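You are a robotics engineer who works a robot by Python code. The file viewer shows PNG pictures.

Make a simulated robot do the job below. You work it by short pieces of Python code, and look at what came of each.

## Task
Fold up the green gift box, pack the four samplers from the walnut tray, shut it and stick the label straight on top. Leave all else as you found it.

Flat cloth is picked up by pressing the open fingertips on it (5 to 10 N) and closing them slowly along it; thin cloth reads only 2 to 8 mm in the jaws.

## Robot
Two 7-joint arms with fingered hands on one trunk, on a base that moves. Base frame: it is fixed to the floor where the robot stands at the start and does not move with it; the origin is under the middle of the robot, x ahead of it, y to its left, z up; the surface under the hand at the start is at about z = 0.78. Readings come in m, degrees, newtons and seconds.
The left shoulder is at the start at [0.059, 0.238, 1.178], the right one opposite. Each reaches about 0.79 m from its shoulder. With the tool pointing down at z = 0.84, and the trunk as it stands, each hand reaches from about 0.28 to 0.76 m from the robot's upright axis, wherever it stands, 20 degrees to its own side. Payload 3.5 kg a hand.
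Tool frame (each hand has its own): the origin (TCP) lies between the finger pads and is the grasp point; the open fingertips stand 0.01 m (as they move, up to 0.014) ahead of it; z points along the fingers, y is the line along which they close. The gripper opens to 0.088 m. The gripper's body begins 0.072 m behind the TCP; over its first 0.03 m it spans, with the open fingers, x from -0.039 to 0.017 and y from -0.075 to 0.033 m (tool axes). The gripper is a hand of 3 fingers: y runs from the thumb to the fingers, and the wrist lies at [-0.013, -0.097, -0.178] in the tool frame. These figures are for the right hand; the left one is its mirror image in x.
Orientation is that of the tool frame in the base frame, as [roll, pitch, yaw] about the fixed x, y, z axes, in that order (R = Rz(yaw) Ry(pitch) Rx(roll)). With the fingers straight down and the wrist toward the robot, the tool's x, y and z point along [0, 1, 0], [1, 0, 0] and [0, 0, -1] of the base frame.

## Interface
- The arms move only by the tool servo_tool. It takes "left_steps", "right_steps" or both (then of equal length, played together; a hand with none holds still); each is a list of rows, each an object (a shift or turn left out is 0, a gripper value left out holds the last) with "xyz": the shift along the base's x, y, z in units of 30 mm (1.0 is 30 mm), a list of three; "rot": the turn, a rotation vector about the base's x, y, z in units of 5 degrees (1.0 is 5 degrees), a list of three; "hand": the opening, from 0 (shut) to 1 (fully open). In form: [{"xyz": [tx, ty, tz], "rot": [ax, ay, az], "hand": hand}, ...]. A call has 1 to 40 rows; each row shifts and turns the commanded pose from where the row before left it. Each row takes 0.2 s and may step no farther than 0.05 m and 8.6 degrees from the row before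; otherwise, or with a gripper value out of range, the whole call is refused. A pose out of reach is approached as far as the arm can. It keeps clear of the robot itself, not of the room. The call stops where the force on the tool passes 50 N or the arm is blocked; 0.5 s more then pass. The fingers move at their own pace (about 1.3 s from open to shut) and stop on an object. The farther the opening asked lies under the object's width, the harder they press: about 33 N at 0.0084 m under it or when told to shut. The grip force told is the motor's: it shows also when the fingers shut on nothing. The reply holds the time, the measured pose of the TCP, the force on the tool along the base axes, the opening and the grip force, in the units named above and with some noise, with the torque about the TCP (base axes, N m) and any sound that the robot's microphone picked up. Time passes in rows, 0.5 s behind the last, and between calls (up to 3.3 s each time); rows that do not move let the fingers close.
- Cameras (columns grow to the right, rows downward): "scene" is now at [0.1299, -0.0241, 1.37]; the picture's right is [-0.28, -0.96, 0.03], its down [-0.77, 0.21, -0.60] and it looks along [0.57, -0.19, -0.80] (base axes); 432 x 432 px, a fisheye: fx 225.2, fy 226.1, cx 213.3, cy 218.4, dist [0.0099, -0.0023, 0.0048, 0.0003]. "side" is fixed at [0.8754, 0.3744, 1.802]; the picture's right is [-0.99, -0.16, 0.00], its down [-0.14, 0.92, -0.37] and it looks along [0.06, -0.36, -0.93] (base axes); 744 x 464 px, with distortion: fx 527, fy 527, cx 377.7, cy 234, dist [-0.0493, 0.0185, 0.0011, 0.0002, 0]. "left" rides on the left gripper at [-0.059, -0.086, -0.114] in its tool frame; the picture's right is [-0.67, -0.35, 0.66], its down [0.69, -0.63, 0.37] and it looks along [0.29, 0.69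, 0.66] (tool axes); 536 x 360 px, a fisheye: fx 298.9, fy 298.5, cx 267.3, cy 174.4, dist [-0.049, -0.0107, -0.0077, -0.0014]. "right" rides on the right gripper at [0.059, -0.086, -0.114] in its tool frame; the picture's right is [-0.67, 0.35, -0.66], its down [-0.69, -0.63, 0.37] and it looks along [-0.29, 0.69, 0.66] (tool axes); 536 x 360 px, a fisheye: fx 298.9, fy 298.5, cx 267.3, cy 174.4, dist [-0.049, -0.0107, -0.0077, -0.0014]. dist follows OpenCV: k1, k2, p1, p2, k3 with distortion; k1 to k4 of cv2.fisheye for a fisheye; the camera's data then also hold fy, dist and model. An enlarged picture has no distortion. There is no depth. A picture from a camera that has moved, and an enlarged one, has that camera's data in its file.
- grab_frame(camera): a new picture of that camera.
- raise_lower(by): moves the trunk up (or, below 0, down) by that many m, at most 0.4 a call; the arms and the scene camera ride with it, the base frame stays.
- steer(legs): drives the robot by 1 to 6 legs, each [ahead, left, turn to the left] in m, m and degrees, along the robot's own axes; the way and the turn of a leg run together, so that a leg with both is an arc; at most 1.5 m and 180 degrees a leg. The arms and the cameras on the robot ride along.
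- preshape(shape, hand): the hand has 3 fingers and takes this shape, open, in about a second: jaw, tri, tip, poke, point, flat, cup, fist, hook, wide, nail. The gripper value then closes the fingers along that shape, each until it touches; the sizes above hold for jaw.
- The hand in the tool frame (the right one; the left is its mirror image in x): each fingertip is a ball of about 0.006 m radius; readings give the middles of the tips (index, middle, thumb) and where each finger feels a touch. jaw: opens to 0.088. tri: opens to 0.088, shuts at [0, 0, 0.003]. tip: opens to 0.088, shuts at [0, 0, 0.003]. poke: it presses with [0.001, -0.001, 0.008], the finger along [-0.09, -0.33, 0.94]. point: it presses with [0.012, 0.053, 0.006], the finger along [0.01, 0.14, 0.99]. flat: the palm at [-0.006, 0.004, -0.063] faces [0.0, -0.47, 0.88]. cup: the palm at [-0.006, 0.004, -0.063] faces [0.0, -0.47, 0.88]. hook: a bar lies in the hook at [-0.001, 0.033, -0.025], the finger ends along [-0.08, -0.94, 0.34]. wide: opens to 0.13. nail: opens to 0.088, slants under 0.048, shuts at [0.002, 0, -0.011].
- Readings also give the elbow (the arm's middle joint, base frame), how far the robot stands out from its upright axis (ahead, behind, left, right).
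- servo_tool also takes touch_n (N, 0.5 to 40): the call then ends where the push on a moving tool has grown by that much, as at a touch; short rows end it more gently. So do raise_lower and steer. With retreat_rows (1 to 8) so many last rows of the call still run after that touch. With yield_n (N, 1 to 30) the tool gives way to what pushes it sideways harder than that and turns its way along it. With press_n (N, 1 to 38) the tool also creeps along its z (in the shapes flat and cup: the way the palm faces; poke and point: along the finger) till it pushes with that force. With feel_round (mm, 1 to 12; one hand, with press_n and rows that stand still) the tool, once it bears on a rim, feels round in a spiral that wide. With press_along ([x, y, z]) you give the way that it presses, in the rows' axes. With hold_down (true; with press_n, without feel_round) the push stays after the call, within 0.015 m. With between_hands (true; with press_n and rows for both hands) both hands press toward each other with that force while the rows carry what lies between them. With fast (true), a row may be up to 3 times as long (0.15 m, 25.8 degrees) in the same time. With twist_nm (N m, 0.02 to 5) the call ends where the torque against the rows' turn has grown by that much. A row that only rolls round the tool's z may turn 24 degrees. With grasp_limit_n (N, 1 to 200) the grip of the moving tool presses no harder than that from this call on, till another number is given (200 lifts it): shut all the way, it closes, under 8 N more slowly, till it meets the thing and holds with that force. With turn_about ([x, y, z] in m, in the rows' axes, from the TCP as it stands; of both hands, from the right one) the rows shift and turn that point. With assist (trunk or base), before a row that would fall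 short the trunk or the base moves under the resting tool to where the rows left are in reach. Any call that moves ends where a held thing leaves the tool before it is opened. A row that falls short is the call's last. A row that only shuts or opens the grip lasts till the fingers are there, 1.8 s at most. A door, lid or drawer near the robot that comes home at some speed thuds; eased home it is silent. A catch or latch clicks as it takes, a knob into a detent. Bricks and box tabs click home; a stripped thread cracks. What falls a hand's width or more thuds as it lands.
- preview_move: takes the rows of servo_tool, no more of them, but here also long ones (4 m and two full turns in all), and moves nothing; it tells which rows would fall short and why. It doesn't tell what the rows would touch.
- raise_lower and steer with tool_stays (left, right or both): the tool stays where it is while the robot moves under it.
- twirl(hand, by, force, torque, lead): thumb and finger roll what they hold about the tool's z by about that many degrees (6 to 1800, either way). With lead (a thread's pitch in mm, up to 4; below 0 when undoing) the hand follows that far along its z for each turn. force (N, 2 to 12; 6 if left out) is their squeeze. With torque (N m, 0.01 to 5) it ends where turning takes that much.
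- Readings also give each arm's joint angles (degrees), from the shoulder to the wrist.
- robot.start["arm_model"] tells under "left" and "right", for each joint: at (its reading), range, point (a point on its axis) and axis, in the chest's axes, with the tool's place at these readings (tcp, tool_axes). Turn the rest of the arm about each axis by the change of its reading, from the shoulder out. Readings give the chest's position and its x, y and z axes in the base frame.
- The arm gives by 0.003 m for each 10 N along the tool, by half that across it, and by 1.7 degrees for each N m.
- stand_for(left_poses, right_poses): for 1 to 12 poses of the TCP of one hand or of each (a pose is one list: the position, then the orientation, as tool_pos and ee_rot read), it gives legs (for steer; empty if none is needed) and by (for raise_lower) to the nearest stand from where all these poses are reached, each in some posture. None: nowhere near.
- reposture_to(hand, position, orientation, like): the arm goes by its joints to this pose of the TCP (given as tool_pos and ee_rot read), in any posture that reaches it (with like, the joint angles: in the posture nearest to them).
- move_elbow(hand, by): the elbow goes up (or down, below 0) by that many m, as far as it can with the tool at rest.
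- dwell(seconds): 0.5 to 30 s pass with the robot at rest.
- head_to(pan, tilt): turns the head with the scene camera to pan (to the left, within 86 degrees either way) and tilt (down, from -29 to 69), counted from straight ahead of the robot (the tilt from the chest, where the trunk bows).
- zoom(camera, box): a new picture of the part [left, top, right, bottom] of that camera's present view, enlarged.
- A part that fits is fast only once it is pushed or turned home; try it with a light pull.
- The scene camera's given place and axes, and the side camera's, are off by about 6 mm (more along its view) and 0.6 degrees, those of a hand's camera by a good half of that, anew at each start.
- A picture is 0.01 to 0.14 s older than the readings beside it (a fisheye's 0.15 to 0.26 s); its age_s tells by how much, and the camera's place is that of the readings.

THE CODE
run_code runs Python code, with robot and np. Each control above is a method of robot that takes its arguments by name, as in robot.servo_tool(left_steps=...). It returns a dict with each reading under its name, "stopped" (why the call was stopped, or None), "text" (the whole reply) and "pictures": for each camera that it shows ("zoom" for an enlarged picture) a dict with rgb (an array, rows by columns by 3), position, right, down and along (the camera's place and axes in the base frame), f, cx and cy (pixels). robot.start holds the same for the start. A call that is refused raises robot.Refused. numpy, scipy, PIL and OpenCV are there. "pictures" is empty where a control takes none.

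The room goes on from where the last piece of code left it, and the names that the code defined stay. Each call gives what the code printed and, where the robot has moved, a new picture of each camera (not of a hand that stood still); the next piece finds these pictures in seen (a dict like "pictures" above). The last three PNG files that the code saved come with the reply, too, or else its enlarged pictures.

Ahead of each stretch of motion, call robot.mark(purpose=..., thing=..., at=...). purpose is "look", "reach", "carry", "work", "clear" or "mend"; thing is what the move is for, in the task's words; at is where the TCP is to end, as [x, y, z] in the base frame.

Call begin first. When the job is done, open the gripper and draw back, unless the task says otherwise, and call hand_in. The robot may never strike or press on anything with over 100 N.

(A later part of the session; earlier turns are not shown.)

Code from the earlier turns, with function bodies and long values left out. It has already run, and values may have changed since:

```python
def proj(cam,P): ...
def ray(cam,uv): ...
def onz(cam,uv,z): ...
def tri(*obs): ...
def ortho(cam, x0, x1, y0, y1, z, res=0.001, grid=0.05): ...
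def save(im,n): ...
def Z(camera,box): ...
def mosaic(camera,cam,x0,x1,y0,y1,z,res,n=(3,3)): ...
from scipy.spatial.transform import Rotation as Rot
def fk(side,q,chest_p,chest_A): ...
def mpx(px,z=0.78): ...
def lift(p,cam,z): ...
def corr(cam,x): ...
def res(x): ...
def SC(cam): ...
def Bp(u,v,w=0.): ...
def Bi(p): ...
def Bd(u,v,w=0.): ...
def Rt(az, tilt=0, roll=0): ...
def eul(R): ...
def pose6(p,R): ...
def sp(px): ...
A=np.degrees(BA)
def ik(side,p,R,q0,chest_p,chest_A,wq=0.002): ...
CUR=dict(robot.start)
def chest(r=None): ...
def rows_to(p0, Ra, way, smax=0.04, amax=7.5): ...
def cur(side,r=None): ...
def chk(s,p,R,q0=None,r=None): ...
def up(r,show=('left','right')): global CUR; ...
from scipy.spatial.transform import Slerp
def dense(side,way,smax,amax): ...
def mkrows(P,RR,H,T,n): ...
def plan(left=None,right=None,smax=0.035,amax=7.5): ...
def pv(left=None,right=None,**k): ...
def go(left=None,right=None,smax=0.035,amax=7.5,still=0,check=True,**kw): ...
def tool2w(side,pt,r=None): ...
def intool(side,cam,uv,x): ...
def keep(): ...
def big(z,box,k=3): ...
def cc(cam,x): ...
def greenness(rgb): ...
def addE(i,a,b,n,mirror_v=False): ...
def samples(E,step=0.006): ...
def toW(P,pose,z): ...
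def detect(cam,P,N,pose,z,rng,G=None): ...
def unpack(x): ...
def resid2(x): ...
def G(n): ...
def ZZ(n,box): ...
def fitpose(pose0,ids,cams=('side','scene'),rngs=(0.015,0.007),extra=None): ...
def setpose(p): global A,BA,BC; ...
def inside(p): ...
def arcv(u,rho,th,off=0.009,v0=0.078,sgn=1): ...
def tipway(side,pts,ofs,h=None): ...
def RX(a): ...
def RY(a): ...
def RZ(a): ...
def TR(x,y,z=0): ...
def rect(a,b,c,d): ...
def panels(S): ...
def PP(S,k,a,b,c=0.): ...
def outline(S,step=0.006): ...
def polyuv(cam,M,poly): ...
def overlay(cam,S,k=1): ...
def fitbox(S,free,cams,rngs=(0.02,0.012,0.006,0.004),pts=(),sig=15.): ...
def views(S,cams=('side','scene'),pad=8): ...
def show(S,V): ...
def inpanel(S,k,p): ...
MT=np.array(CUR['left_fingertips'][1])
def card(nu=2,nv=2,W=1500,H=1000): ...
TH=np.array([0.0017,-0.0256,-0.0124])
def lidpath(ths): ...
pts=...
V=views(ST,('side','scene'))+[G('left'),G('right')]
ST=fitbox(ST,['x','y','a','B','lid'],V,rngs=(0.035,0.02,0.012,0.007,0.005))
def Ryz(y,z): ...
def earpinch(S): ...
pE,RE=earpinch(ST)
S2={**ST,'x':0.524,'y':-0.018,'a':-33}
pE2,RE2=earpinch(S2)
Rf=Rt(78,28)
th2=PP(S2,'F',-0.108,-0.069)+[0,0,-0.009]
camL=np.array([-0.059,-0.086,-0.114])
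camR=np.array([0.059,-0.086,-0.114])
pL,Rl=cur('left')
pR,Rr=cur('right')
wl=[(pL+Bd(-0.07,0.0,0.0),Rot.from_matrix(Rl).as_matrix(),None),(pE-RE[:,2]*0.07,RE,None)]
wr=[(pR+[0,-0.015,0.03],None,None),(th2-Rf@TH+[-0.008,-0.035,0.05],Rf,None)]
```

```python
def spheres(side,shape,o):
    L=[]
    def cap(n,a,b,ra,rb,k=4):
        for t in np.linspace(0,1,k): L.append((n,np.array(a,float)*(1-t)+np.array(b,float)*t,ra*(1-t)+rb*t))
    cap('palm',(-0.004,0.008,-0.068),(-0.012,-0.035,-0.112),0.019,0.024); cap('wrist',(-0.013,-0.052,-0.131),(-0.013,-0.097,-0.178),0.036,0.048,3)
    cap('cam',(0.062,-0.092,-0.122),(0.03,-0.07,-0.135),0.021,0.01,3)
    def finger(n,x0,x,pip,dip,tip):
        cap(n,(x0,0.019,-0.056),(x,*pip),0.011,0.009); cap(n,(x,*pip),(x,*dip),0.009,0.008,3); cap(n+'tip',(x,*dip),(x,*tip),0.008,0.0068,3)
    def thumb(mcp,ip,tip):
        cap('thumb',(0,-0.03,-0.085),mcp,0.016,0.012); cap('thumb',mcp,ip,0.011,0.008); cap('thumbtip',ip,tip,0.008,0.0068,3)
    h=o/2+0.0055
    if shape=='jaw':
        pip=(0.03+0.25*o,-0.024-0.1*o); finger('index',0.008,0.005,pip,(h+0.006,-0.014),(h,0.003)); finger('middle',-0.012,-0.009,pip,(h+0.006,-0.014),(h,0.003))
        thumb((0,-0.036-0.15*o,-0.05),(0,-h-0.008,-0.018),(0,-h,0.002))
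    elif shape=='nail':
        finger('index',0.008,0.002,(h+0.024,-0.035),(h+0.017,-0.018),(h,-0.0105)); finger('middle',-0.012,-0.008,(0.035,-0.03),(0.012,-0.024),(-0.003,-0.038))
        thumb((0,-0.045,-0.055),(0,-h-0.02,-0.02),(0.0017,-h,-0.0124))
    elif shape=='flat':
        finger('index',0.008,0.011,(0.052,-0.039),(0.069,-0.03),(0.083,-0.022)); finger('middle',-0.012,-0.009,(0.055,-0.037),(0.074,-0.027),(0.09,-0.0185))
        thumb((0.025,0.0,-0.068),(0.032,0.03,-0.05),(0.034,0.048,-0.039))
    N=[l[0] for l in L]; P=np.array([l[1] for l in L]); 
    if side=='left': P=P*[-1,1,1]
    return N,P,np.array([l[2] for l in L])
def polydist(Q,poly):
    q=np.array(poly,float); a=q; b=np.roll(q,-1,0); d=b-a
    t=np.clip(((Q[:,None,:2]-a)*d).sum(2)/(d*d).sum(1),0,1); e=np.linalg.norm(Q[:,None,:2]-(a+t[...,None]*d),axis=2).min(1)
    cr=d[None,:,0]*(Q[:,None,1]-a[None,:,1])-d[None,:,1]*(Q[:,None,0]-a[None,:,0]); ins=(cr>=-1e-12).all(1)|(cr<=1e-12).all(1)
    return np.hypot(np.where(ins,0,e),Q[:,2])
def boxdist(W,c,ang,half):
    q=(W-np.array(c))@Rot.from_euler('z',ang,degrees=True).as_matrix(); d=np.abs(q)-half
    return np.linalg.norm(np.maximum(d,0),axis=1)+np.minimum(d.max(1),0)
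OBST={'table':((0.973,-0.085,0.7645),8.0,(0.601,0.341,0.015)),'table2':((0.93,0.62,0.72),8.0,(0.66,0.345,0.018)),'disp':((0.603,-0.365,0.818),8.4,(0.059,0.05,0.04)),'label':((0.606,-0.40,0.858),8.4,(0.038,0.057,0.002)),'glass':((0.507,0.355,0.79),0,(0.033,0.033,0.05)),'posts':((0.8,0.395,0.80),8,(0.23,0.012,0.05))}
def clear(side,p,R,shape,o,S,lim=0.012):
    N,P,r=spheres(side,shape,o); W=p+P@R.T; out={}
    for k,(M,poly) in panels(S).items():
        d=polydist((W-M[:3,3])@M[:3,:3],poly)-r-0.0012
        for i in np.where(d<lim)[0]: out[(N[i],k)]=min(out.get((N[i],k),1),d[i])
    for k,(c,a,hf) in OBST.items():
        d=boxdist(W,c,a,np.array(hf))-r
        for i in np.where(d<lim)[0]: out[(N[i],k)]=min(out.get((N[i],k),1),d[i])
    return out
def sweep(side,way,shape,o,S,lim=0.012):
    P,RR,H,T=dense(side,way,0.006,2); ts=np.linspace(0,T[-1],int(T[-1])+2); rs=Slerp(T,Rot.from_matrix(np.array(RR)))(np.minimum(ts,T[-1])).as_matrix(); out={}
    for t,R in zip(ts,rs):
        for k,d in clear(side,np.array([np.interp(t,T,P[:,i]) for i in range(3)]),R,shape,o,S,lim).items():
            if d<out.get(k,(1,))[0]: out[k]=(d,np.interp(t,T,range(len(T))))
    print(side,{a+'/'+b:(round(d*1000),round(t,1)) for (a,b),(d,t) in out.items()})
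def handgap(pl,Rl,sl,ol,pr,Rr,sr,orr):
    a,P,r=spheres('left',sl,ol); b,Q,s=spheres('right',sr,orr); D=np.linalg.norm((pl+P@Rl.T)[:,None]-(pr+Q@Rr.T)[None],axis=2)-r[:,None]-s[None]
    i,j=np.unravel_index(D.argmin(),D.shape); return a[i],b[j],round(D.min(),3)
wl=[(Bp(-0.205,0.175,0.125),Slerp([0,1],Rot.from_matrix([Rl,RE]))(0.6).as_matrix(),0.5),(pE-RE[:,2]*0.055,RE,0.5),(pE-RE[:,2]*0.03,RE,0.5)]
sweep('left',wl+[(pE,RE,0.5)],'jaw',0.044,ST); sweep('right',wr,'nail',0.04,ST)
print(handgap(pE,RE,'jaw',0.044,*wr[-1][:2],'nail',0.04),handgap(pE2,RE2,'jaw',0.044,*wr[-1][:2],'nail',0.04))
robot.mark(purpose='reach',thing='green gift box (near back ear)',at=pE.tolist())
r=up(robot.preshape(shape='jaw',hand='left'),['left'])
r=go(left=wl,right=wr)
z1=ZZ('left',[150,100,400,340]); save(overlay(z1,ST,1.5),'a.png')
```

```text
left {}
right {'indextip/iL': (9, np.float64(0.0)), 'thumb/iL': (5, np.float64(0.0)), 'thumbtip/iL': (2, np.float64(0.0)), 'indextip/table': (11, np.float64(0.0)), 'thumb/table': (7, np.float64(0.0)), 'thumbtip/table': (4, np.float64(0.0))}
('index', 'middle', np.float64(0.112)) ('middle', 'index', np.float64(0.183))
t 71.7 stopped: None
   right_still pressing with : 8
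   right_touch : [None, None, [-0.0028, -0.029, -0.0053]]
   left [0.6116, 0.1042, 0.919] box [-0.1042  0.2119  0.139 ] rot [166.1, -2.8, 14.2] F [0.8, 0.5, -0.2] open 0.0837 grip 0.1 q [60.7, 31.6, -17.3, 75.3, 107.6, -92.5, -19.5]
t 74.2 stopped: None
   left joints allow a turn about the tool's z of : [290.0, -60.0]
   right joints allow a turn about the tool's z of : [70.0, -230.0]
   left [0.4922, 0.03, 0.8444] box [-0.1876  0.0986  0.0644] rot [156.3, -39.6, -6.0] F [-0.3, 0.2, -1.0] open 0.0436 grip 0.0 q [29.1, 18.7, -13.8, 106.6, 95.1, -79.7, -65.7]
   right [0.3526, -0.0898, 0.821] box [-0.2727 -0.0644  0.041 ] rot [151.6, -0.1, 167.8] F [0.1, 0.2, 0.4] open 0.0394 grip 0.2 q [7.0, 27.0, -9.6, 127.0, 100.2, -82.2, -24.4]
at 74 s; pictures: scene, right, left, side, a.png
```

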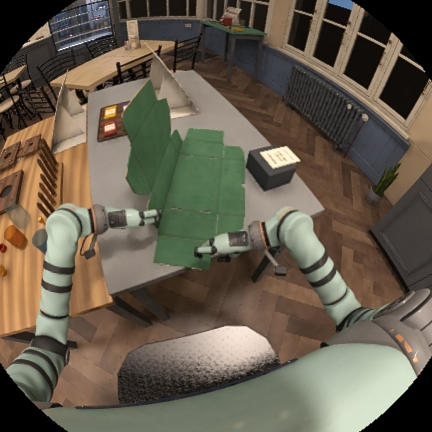

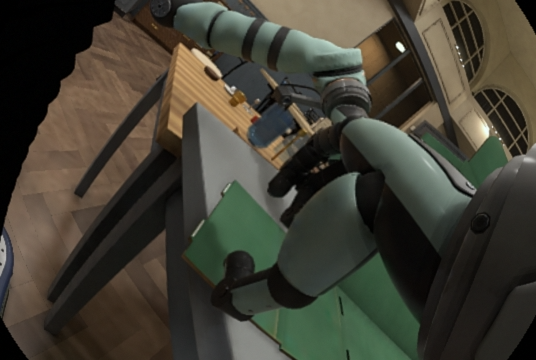

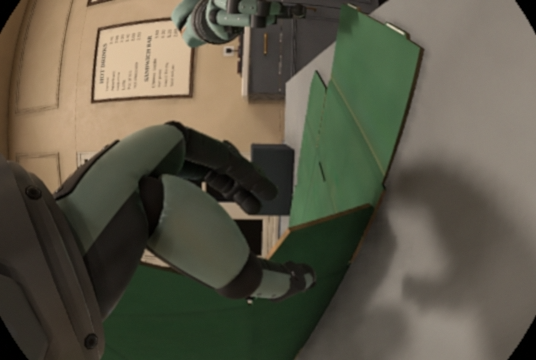

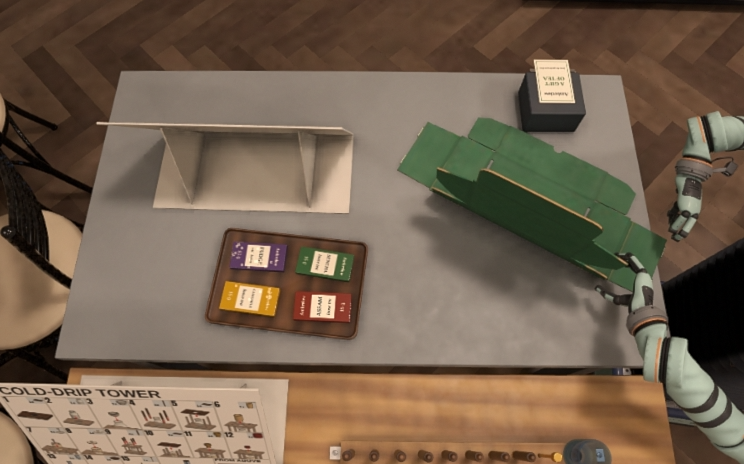

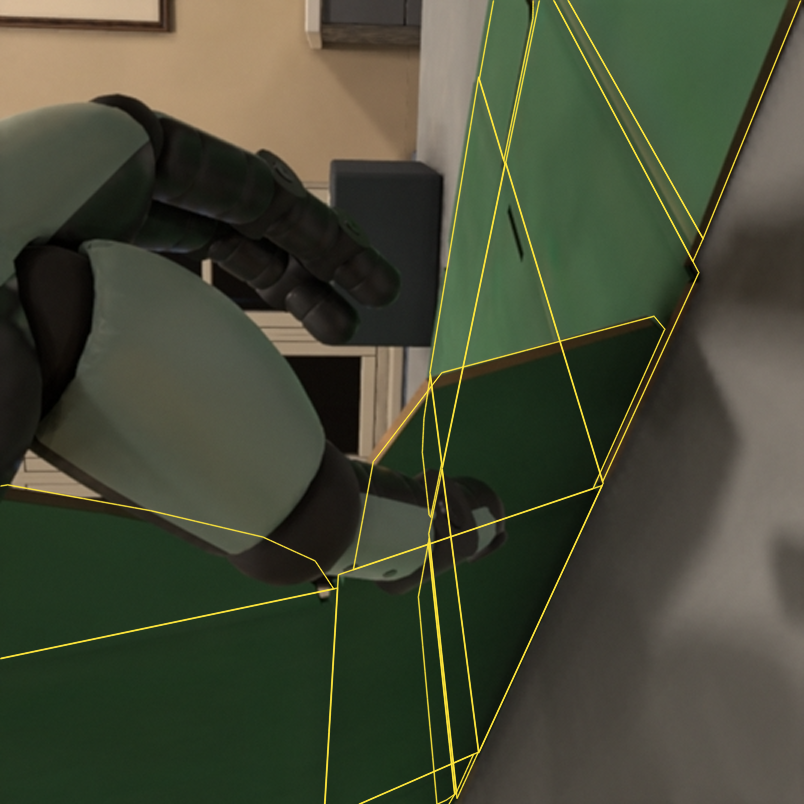

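```python
r=go(left=[(pE,RE,0.3),(pE,RE,0.0,2)],smax=0.02,still=2,grasp_limit_n=12); print(r['left_fingertips'])
S1={**ST,'x':ST['x']-0.025,'y':ST['y']+0.028,'a':ST['a']-1}
robot.mark(purpose='carry',thing='green gift box (slide it to the table edge)',at=pE2.tolist())
r=go(left=[(*earpinch(S1),None),(pE2,RE2,None)],smax=0.016)
V=views(S2,('side','scene'))+[G('right')]
ST=fitbox(S2,['x','y','a','B','lid'],V,rngs=(0.035,0.02,0.012,0.007,0.005)); show(ST,V)
print(inside(PP(ST,'F',-0.108,-0.064)))
```

```text
t 77.1 stopped: None
   left_mean force : [-0.17, 0.08, 0.1]
   left_touch : [[-0.0037, 0.0004, 0.0026], [0.0099, -0.0002, 0.0022], [-0.0004, -0.0031, 0.0023]]
   right_mean force : [-0.13, 0.18, 0.11]
   left joints allow a turn about the tool's z of : [290.0, -60.0]
   left [0.5041, 0.0161, 0.8255] box [-0.1714  0.0902  0.0455] rot [156.3, -39.6, -6.0] F [0.3, 0.4, -0.1] open 0.0014 grip 11.3 q [30.1, 15.3, -14.0, 100.9, 93.4, -78.7, -70.3]
[[-0.0042, 0.0039, 0.0025], [0.0088, 0.0042, 0.0019], [0.0005, -0.0072, 0.0023]]
t 79.4 stopped: None
   left_touch : [[-0.0038, -0.0003, 0.003], [0.0089, -0.0003, 0.0018], [-0.0001, -0.0028, 0.0022]]
   left joints allow a turn about the tool's z of : [270.0, -110.0]
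   left [0.4328, 0.1508, 0.8249] box [-0.2876  0.1888  0.0449] rot [156.4, -39.7, -17.5] F [0.3, 0.0, -0.5] open 0.0007 grip 12.1 q [18.2, 34.3, -4.4, 107.6, 126.1, -93.6, -79.5]
{'x': 0.5416, 'y': -0.0101, 'a': -27.8, 'B': 72.2, 'lid': 6.2} sd [0.  0.  0.  0.2 0.3] n 631 med 1.07
0.012568486960528926
at 79 s; pictures: scene, left, side, v0.png, v1.png, v2.png
```

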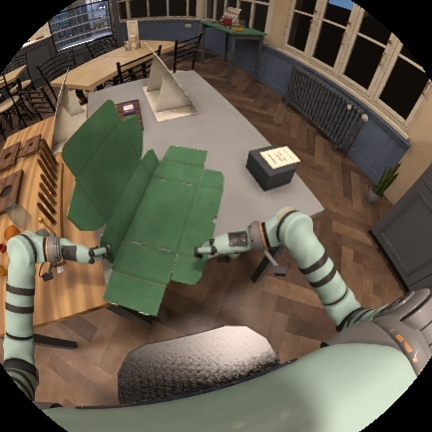

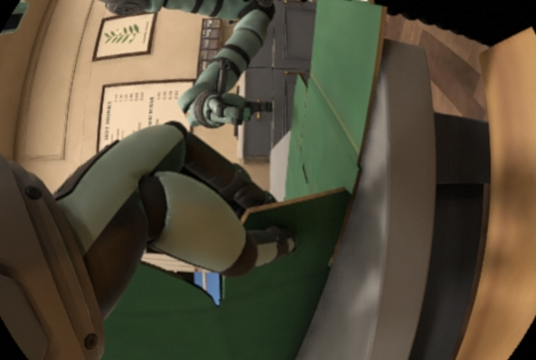

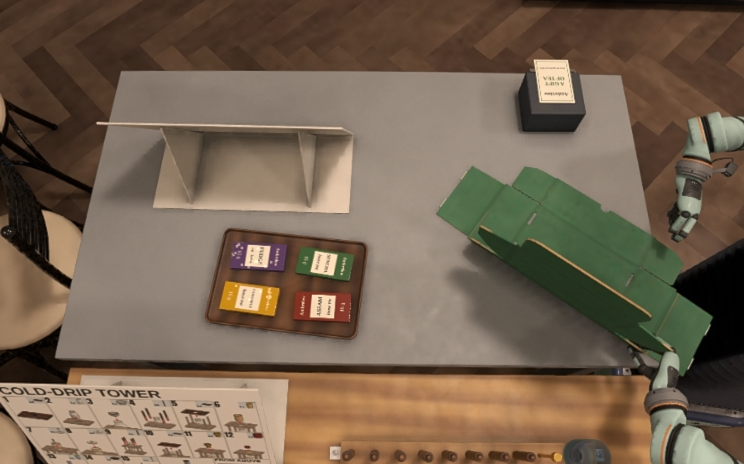

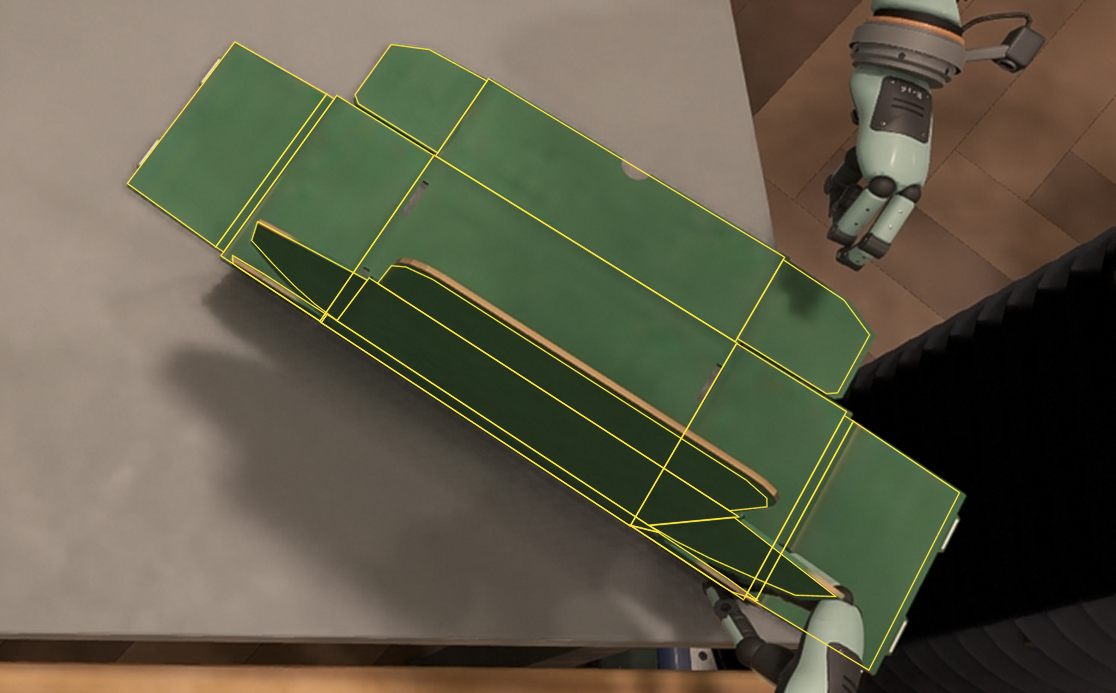

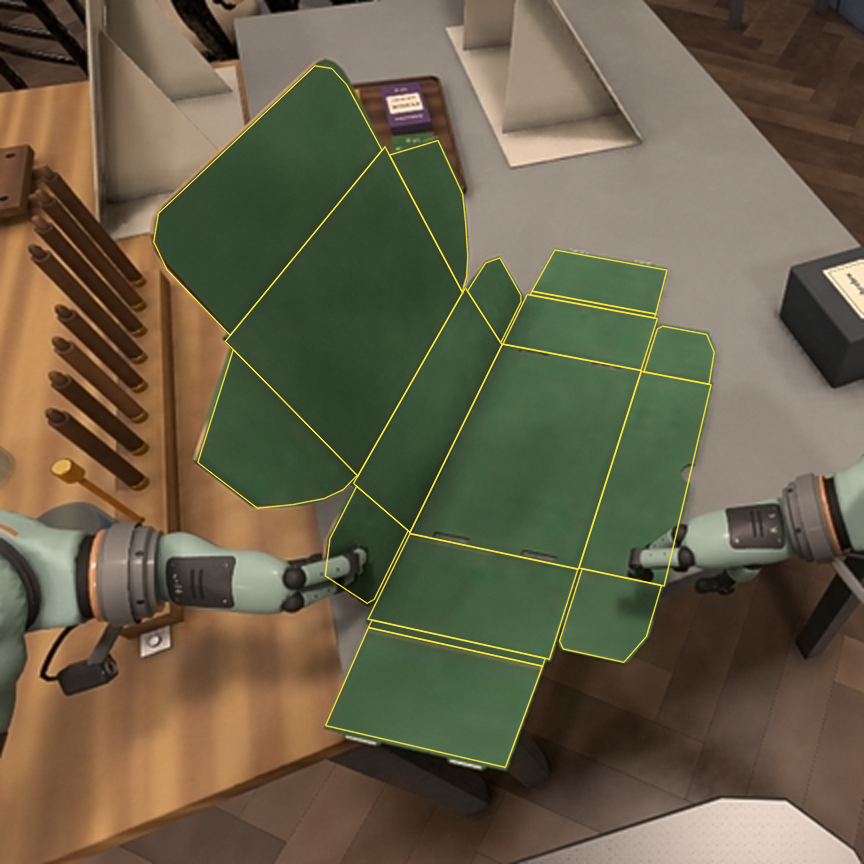

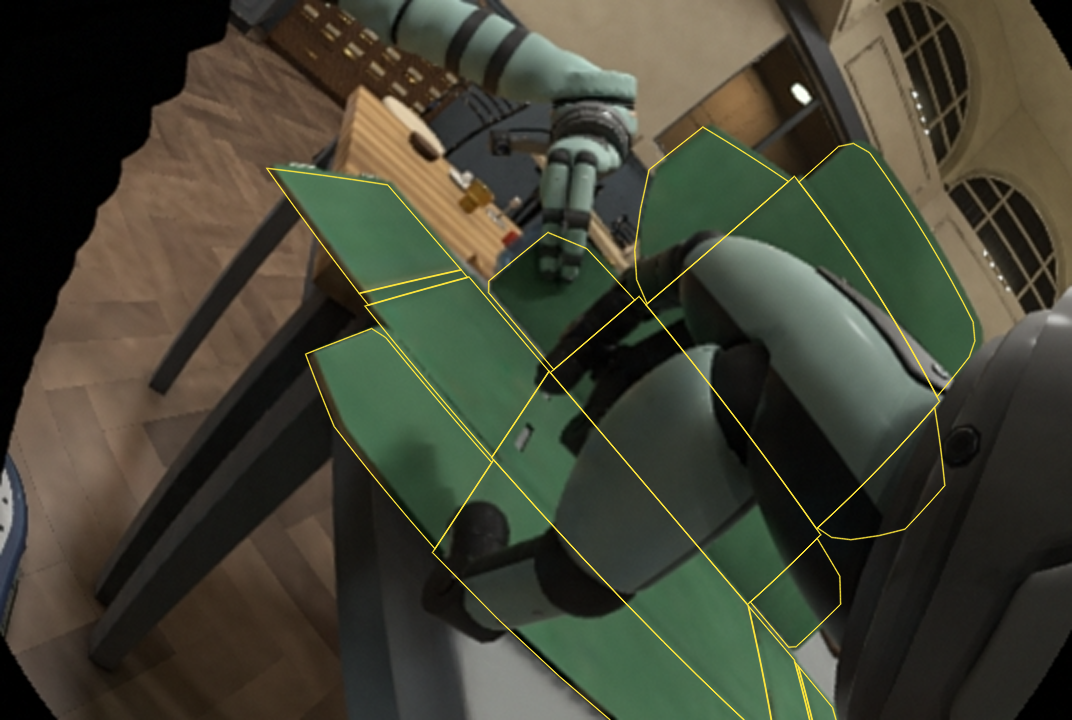

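```python
pL,Rl=cur('left')
r=go(left=[(pL+[-0.025,-0.002,0],RE2,None)],smax=0.012)
ST['x']-=0.025; V=views(ST,('side','scene'))+[G('right')]
ST=fitbox(ST,['x','y','a','B','lid'],V,rngs=(0.012,0.007,0.005)); setpose([ST['x'],ST['y'],np.radians(ST['a'])])
print(inside(PP(ST,'F',-0.108,-0.064)),PP(ST,'iL',-0.077,-0.07))
RLh=Rt(A-28,5); hL=Bp(-0.158,0.022,0.0115); chk('left',hL,RLh); print(inside(hL))
def fpath(th):
    u=np.interp(th,[8,70],[-0.110,-0.05]); R=Rt(np.interp(th,[0,70],[78,A+90]),np.interp(th,[0,20,70,140],[28,26,10,0]))
    return arcv(u,0.069,th,0.008,sgn=-1)-R@TH,R
for th in (0,10,30,60,90,120,142):
    p,R=fpath(th); S={**ST,'F':th}
    print(th,{k:round(v*1000) for k,v in clear('right',p,R,'nail',0.04,S,0.008).items()},{k:round(v*1000) for k,v in clear('left',hL,RLh,'jaw',0.01,S,0.01).items() if k[1] not in('oL','table')},handgap(hL,RLh,'jaw',0.01,p,R,'nail',0.04))
```

```text
t 80.5 stopped: None
   left_touch : [[-0.0042, 0.0003, 0.0035], [0.0089, -0.0008, 0.0014], [0.0001, -0.0034, 0.0018]]
   left joints allow a turn about the tool's z of : [270.0, -110.0]
   left [0.4084, 0.1498, 0.8256] box [-0.3098  0.1788  0.0456] rot [156.4, -39.6, -17.5] F [0.1, 0.2, 0.3] open 0.0007 grip 11.7 q [14.0, 34.7, -4.0, 112.8, 125.2, -92.4, -78.8]
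{'x': 0.523, 'y': -0.0054, 'a': -25.2, 'B': 72.2, 'lid': 5.9} sd [0.  0.  0.  0.3 0.3] n 661 med 1.2
-0.0025841765913686763 [0.2368335  0.05162824 0.7808    ]
left [0.389 0.082 0.792] [  12.    2.  -11.  128.   64. -113.    9.] err 0.0 0.0 elbow [0.1  0.24 0.81] wrist [0.33 0.18 0.96]
0.043598440092890656
0 {('indextip', 'F'): 7, ('thumb', 'F'): 7, ('thumbtip', 'F'): 0, ('indextip', 'eFL'): 7, ('thumbtip', 'eFL'): 3, ('thumb', 'table'): 4, ('thumbtip', 'table'): -1} {} ('index', 'index', np.float64(0.078))
10 {('thumbtip', 'F'): 0, ('thumbtip', 'eFL'): 4, ('thumb', 'table'): 3, ('thumbtip', 'table'): 0} {} ('index', 'index', np.float64(0.078))
30 {('thumbtip', 'F'): 0} {} ('index', 'index', np.float64(0.078))
60 {('thumbtip', 'F'): 0} {} ('index', 'index', np.float64(0.083))
90 {('thumbtip', 'F'): 0} {} ('middle', 'index', np.float64(0.079))
120 {('thumbtip', 'F'): 0} {} ('middle', 'indextip', np.float64(0.066))
142 {('thumbtip', 'F'): 0} {} ('middle', 'indextip', np.float64(0.062))
at 80 s; pictures: scene, left, side, 310_zoom.png, 312_zoom.png
```

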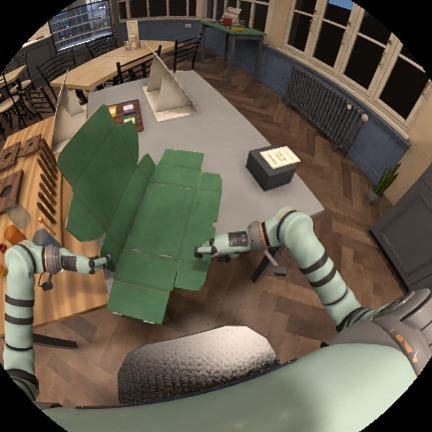

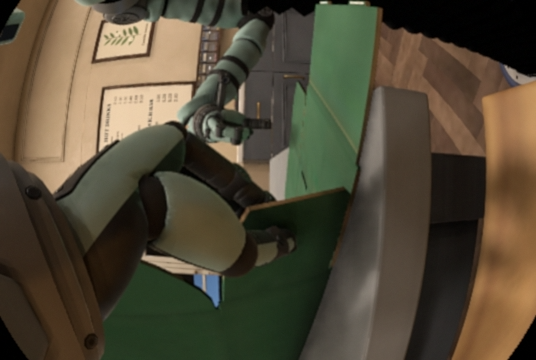

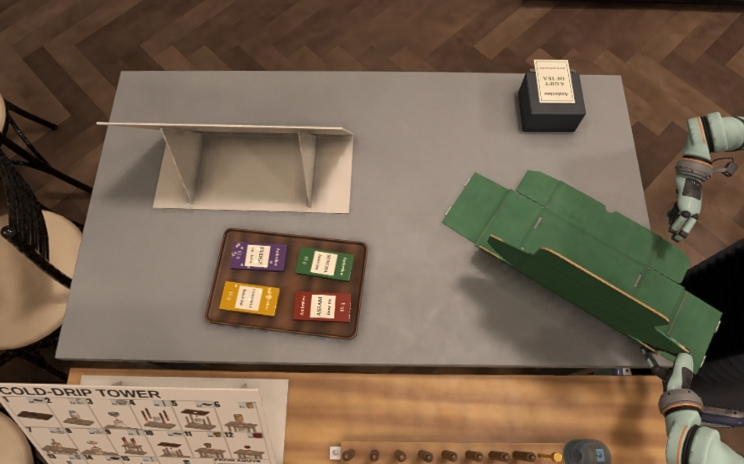

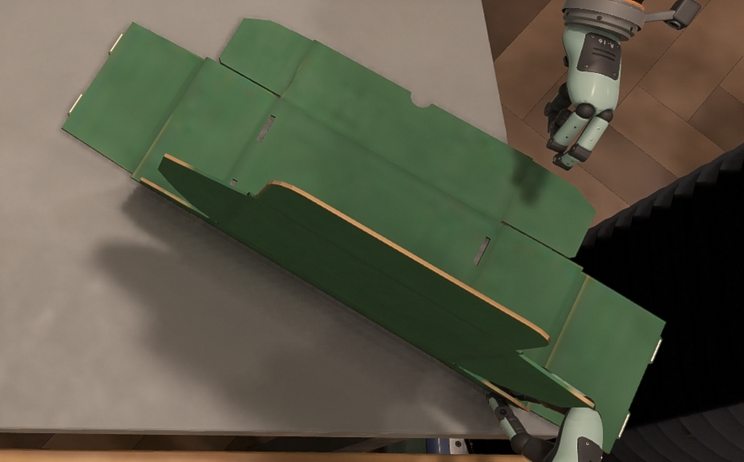

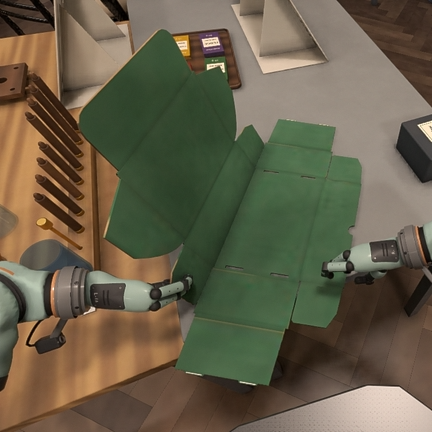

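```python
def fpath(th):
    u=np.interp(th,[8,20,70],[-0.122,-0.108,-0.05]); R=Rt(np.interp(th,[0,70],[80,A+90]),np.interp(th,[0,20,70,140],[30,27,10,0]))
    return arcv(u,0.068,th,0.008,sgn=-1)-R@TH,R
pL,Rl=cur('left')
wl=[(pL,Rl,0.35,3),(pL-Rl[:,2]*0.062,Rl,0.35),(Bp(-0.205,0.035,0.07),Slerp([0,1],Rot.from_matrix([Rl,RLh]))(0.55).as_matrix(),0.2),(hL+[0,0,0.025],RLh,0.08),(hL+[0,0,0.003],RLh,0.08,2)]
p0,R0f=fpath(0); hd=np.array([np.cos(np.radians(80)),np.sin(np.radians(80)),0])
wr=[(p0-hd*0.024+[0,0,0.03],R0f,None),(p0-hd*0.024+[0,0,-0.002],R0f,None)]
sweep('left',wl,'jaw',0.03,ST,0.008); sweep('right',wr+[(p0+[0,0,-0.002],R0f,None)],'nail',0.04,ST,0.008)
robot.mark(purpose='reach',thing='green gift box (hold it; thumb under the front wall)',at=p0.tolist())
r=go(left=wl,right=wr,smax=0.03,grasp_limit_n=12)
r=up(robot.servo_tool(left_steps=[{}]*5,press_n=13,press_along=[0,0,-1],hold_down=True),['left'])
V=views(ST,('side','scene'))+[G('right')]
ST=fitbox(ST,['x','y','a','B','lid'],V,rngs=(0.012,0.007,0.005)); setpose([ST['x'],ST['y'],np.radians(ST['a'])])
z1=ZZ('right',[120,150,340,350]); save(overlay(z1,ST,1.5),'a.png'); print([Bi(tool2w('right',t)).round(4) for t in CUR['right_fingertips']])
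```

```text
left {'thumbtip/oL': (2, np.float64(5.0)), 'indextip/oL': (4, np.float64(5.0)), 'middletip/oL': (4, np.float64(5.0)), 'indextip/table': (7, np.float64(5.0)), 'middletip/table': (7, np.float64(5.0)), 'thumbtip/table': (4, np.float64(5.0))}
right {'thumbtip/F': (2, np.float64(2.5)), 'indextip/eFL': (6, np.float64(2.1)), 'thumbtip/eFL': (2, np.float64(2.8)), 'thumb/F': (7, np.float64(3.0))}
t 84.3 stopped: None
   left joints allow a turn about the tool's z of : [270.0, -70.0]
   right joints allow a turn about the tool's z of : [70.0, -210.0]
   left [0.3888, 0.0812, 0.7951] box [-0.1583  0.0214  0.0151] rot [175.2, 0.3, 36.6] F [0.3, -0.4, -0.7] open 0.0066 grip 0.1 q [19.0, 27.0, -24.4, 129.8, 65.5, -95.1, 23.8]
   right [0.3535, -0.0829, 0.7718] box [-0.1205 -0.1422 -0.0082] rot [150.3, -0.1, 170.2] F [0.5, -0.6, -0.3] open 0.0394 grip 0.1 q [5.2, 22.7, -11.0, 118.1, 101.9, -82.4, -36.8]
t 85.5 stopped: None
   left_mean force : [-1.31, 2.28, 11.81]
   left_still pressing with : 13
   left_touch : [None, None, [-0.0034, -0.0115, 0.0108]]
   right_mean force : [-0.29, -0.15, -0.1]
   left joints allow a turn about the tool's z of : [270.0, -70.0]
   left [0.3883, 0.0824, 0.7917] box [-0.1593  0.0222  0.0117] rot [175.2, 0.2, 36.6] F [-1.2, 2.2, 13.1] open 0.007 grip 0.0 q [19.0, 27.1, -24.5, 129.5, 65.4, -94.8, 23.6]
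{'x': 0.5241, 'y': -0.0058, 'a': -25.1, 'B': 71.3, 'lid': 6.5} sd [0.  0.  0.  0.3 0.3] n 593 med 0.92
[array([-0.127 , -0.1264,  0.0138]), array([-0.1085, -0.1609,  0.0248]), array([-0.1152, -0.1688, -0.0111])]
at 86 s; pictures: scene, right, left, side, a.png
```

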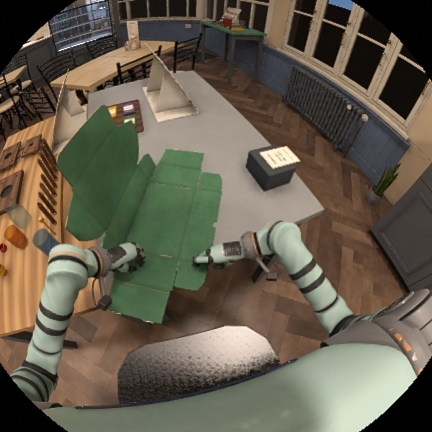

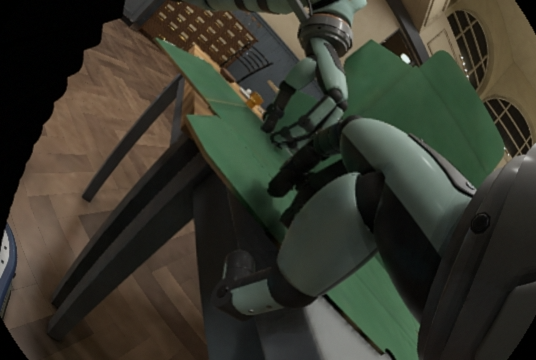

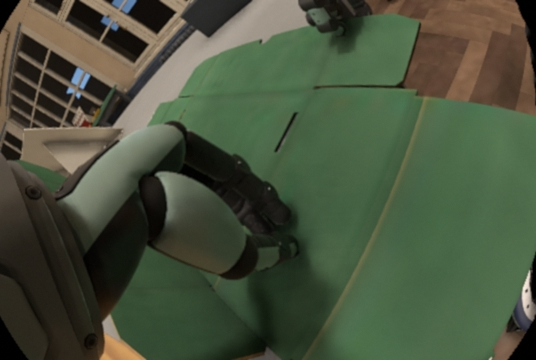

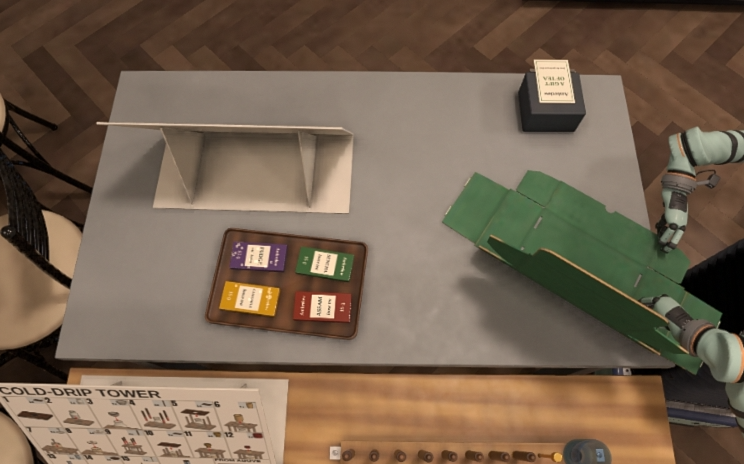

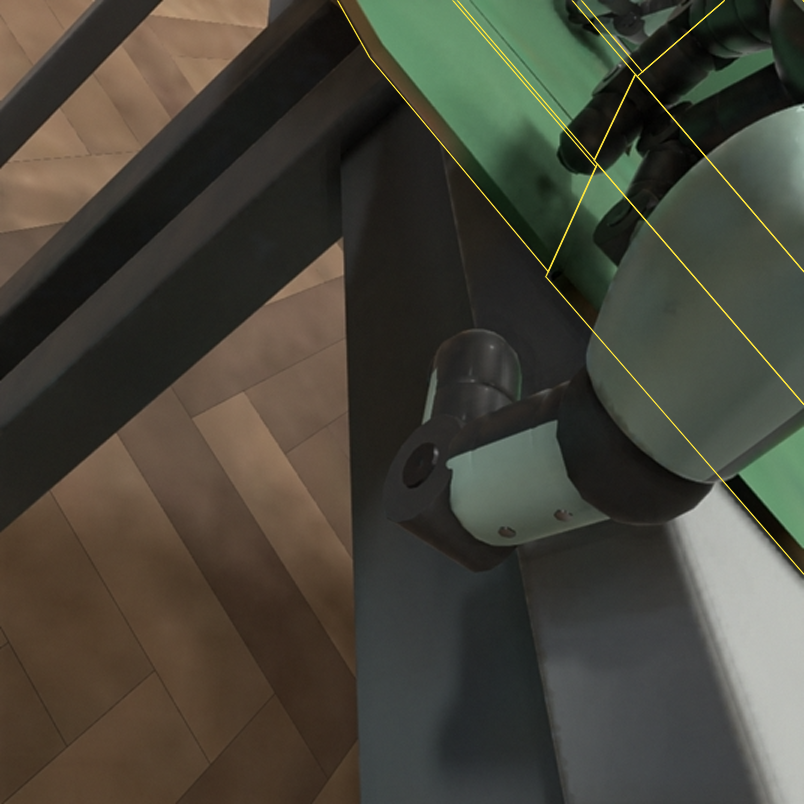

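```python
p0,R0f=fpath(0)
wr=[(p0+[0,0,-0.002],R0f,None)]+[(*fpath(th),None) for th in (8,14,20,28,36,45)]
robot.mark(purpose='work',thing='green gift box (fold the front wall)',at=fpath(142)[0].tolist())
r=go(right=wr,smax=0.01)
ST.update(F=45); V=views(ST,('side','scene'))+[G('left')]
ST=fitbox(ST,['x','y','a','F','eFL','rx'],V,rngs=(0.015,0.007,0.005)); show(ST,V[1:])
print(inpanel(ST,'F',tool2w('right',CUR['right_fingertips'][2])))
```

```text
t 88.0 stopped: None
   left_still pressing with : 13
   left_touch : [[-0.0082, 0.0099, 0.0099], None, [-0.0008, -0.0098, 0.0102]]
   right_touch : [None, None, [0.0027, -0.0246, -0.0152]]
   right joints allow a turn about the tool's z of : [70.0, -250.0]
   right [0.4071, -0.0656, 0.8171] box [-0.0804 -0.1039  0.0371] rot [161.3, 0.1, 159.9] F [-2.3, -0.4, -3.8] open 0.041 grip 0.0 q [18.8, 23.4, -15.4, 122.6, 83.8, -86.6, -6.3]
{'x': 0.5258, 'y': -0.0121, 'a': -24.7, 'F': 49.6, 'eFL': -0.6, 'rx': 1.8} sd [0.  0.  0.1 0.8 1.7 0.3] n 65 med 1.16
[-0.08542904 -0.06294942 -0.00763955]
at 88 s; pictures: scene, right, left, side, v0.png, v1.png
```

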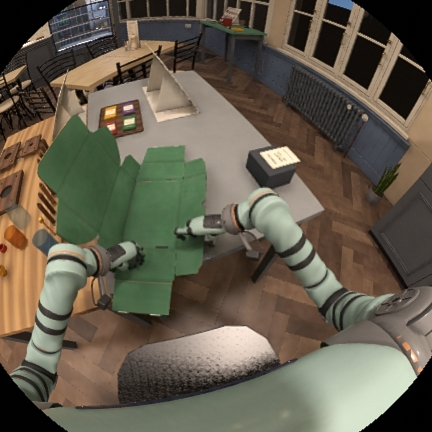

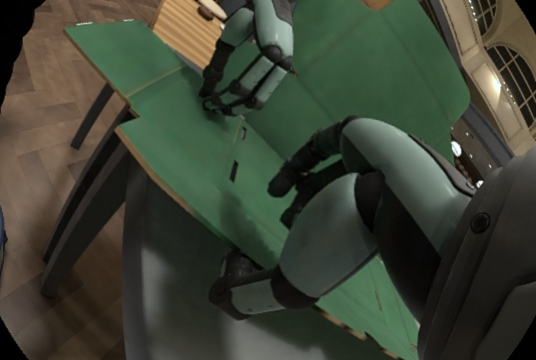

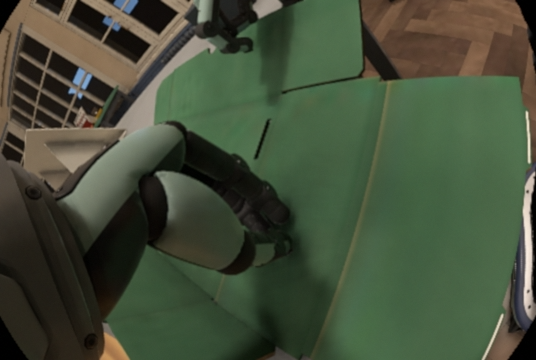

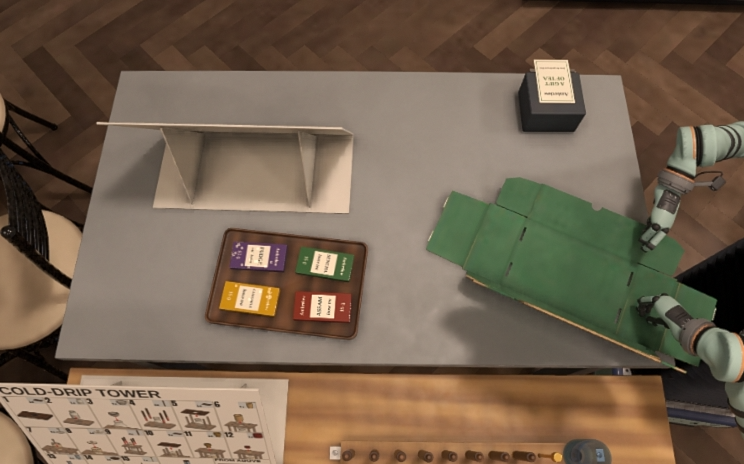

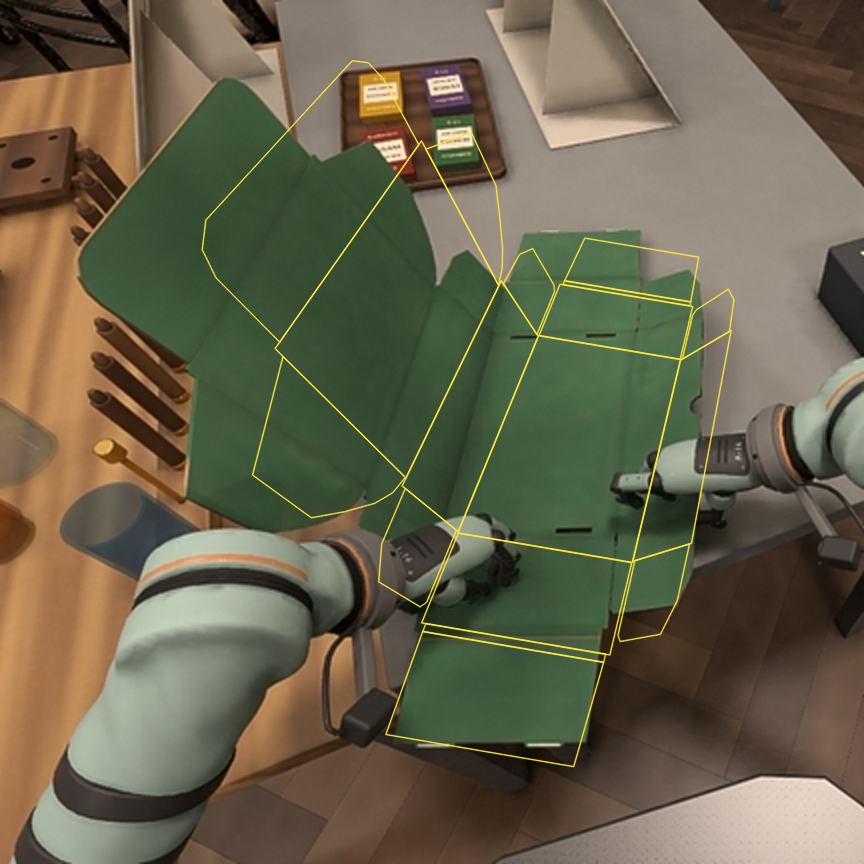

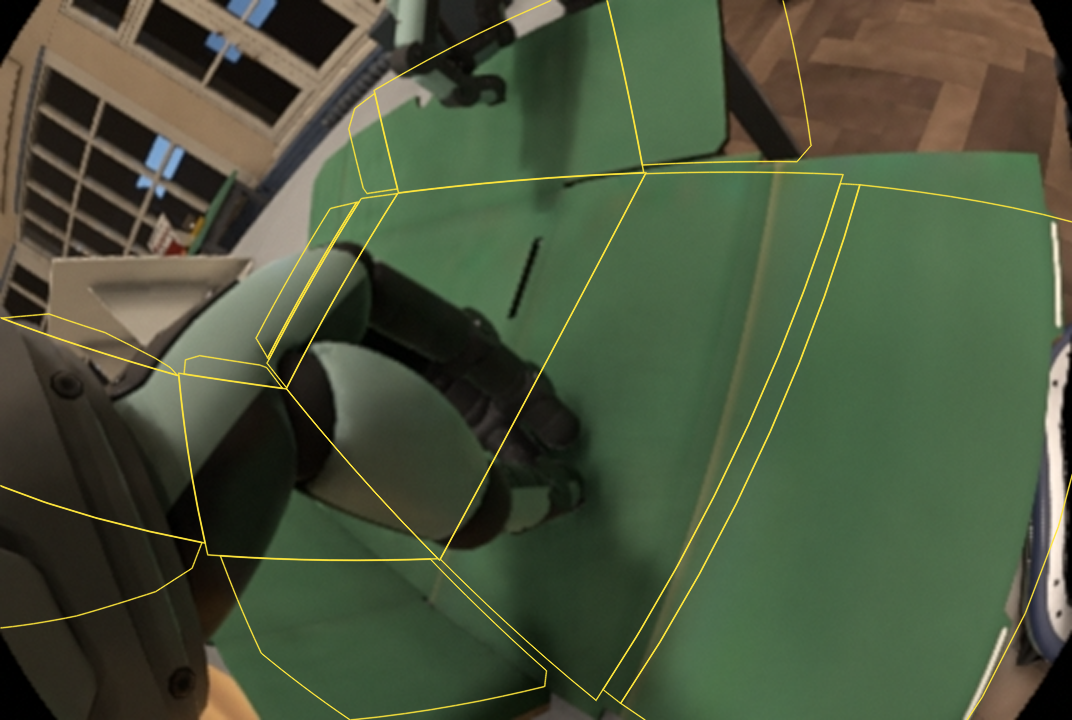

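```python
S3={**ST,'x':0.553,'y':0.018,'a':-17.5,'F':12,'rx':-9,'z':0.012,'ry':0,'eFL':0}
V=views(S3,('side','scene'),pad=15)+[G('left'),G('right')]
ST=fitbox(S3,['x','y','z','a','F','rx','ry','B','oL'],V,rngs=(0.035,0.025,0.015,0.008,0.005)); show(ST,V[:2]+V[3:])
print(inpanel(ST,'F',tool2w('right',CUR['right_fingertips'][2])),[inpanel(ST,'oL',tool2w('left',t)).round(4) for t in CUR['left_fingertips']],CUR['left_tool_pos'],CUR['left_force'],CUR['left_fingertips'])
```

```text
{'x': 0.5438, 'y': 0.017, 'z': 0.009, 'a': -16.4, 'F': 17.1, 'rx': -5.1, 'ry': 0.1, 'B': 69.1, 'oL': -0.3} sd [0.  0.  0.  0.  0.4 0.1 0.  0.1 0.1] n 814 med 0.65
[-0.11175078 -0.07126529 -0.0043413 ] [array([-0.043 ,  0.0095,  0.0061]), array([-0.0345,  0.0206,  0.0076]), array([-0.0512,  0.0248,  0.0066])] [0.3901, 0.0827, 0.7977] [7.0, 0.2, 16.0] [[-0.0052, 0.0089, 0.0035], [0.0088, 0.009, 0.003], [0.002, -0.0069, 0.003]]
at 88 s; pictures: v0.png, v1.png, v2.png
```

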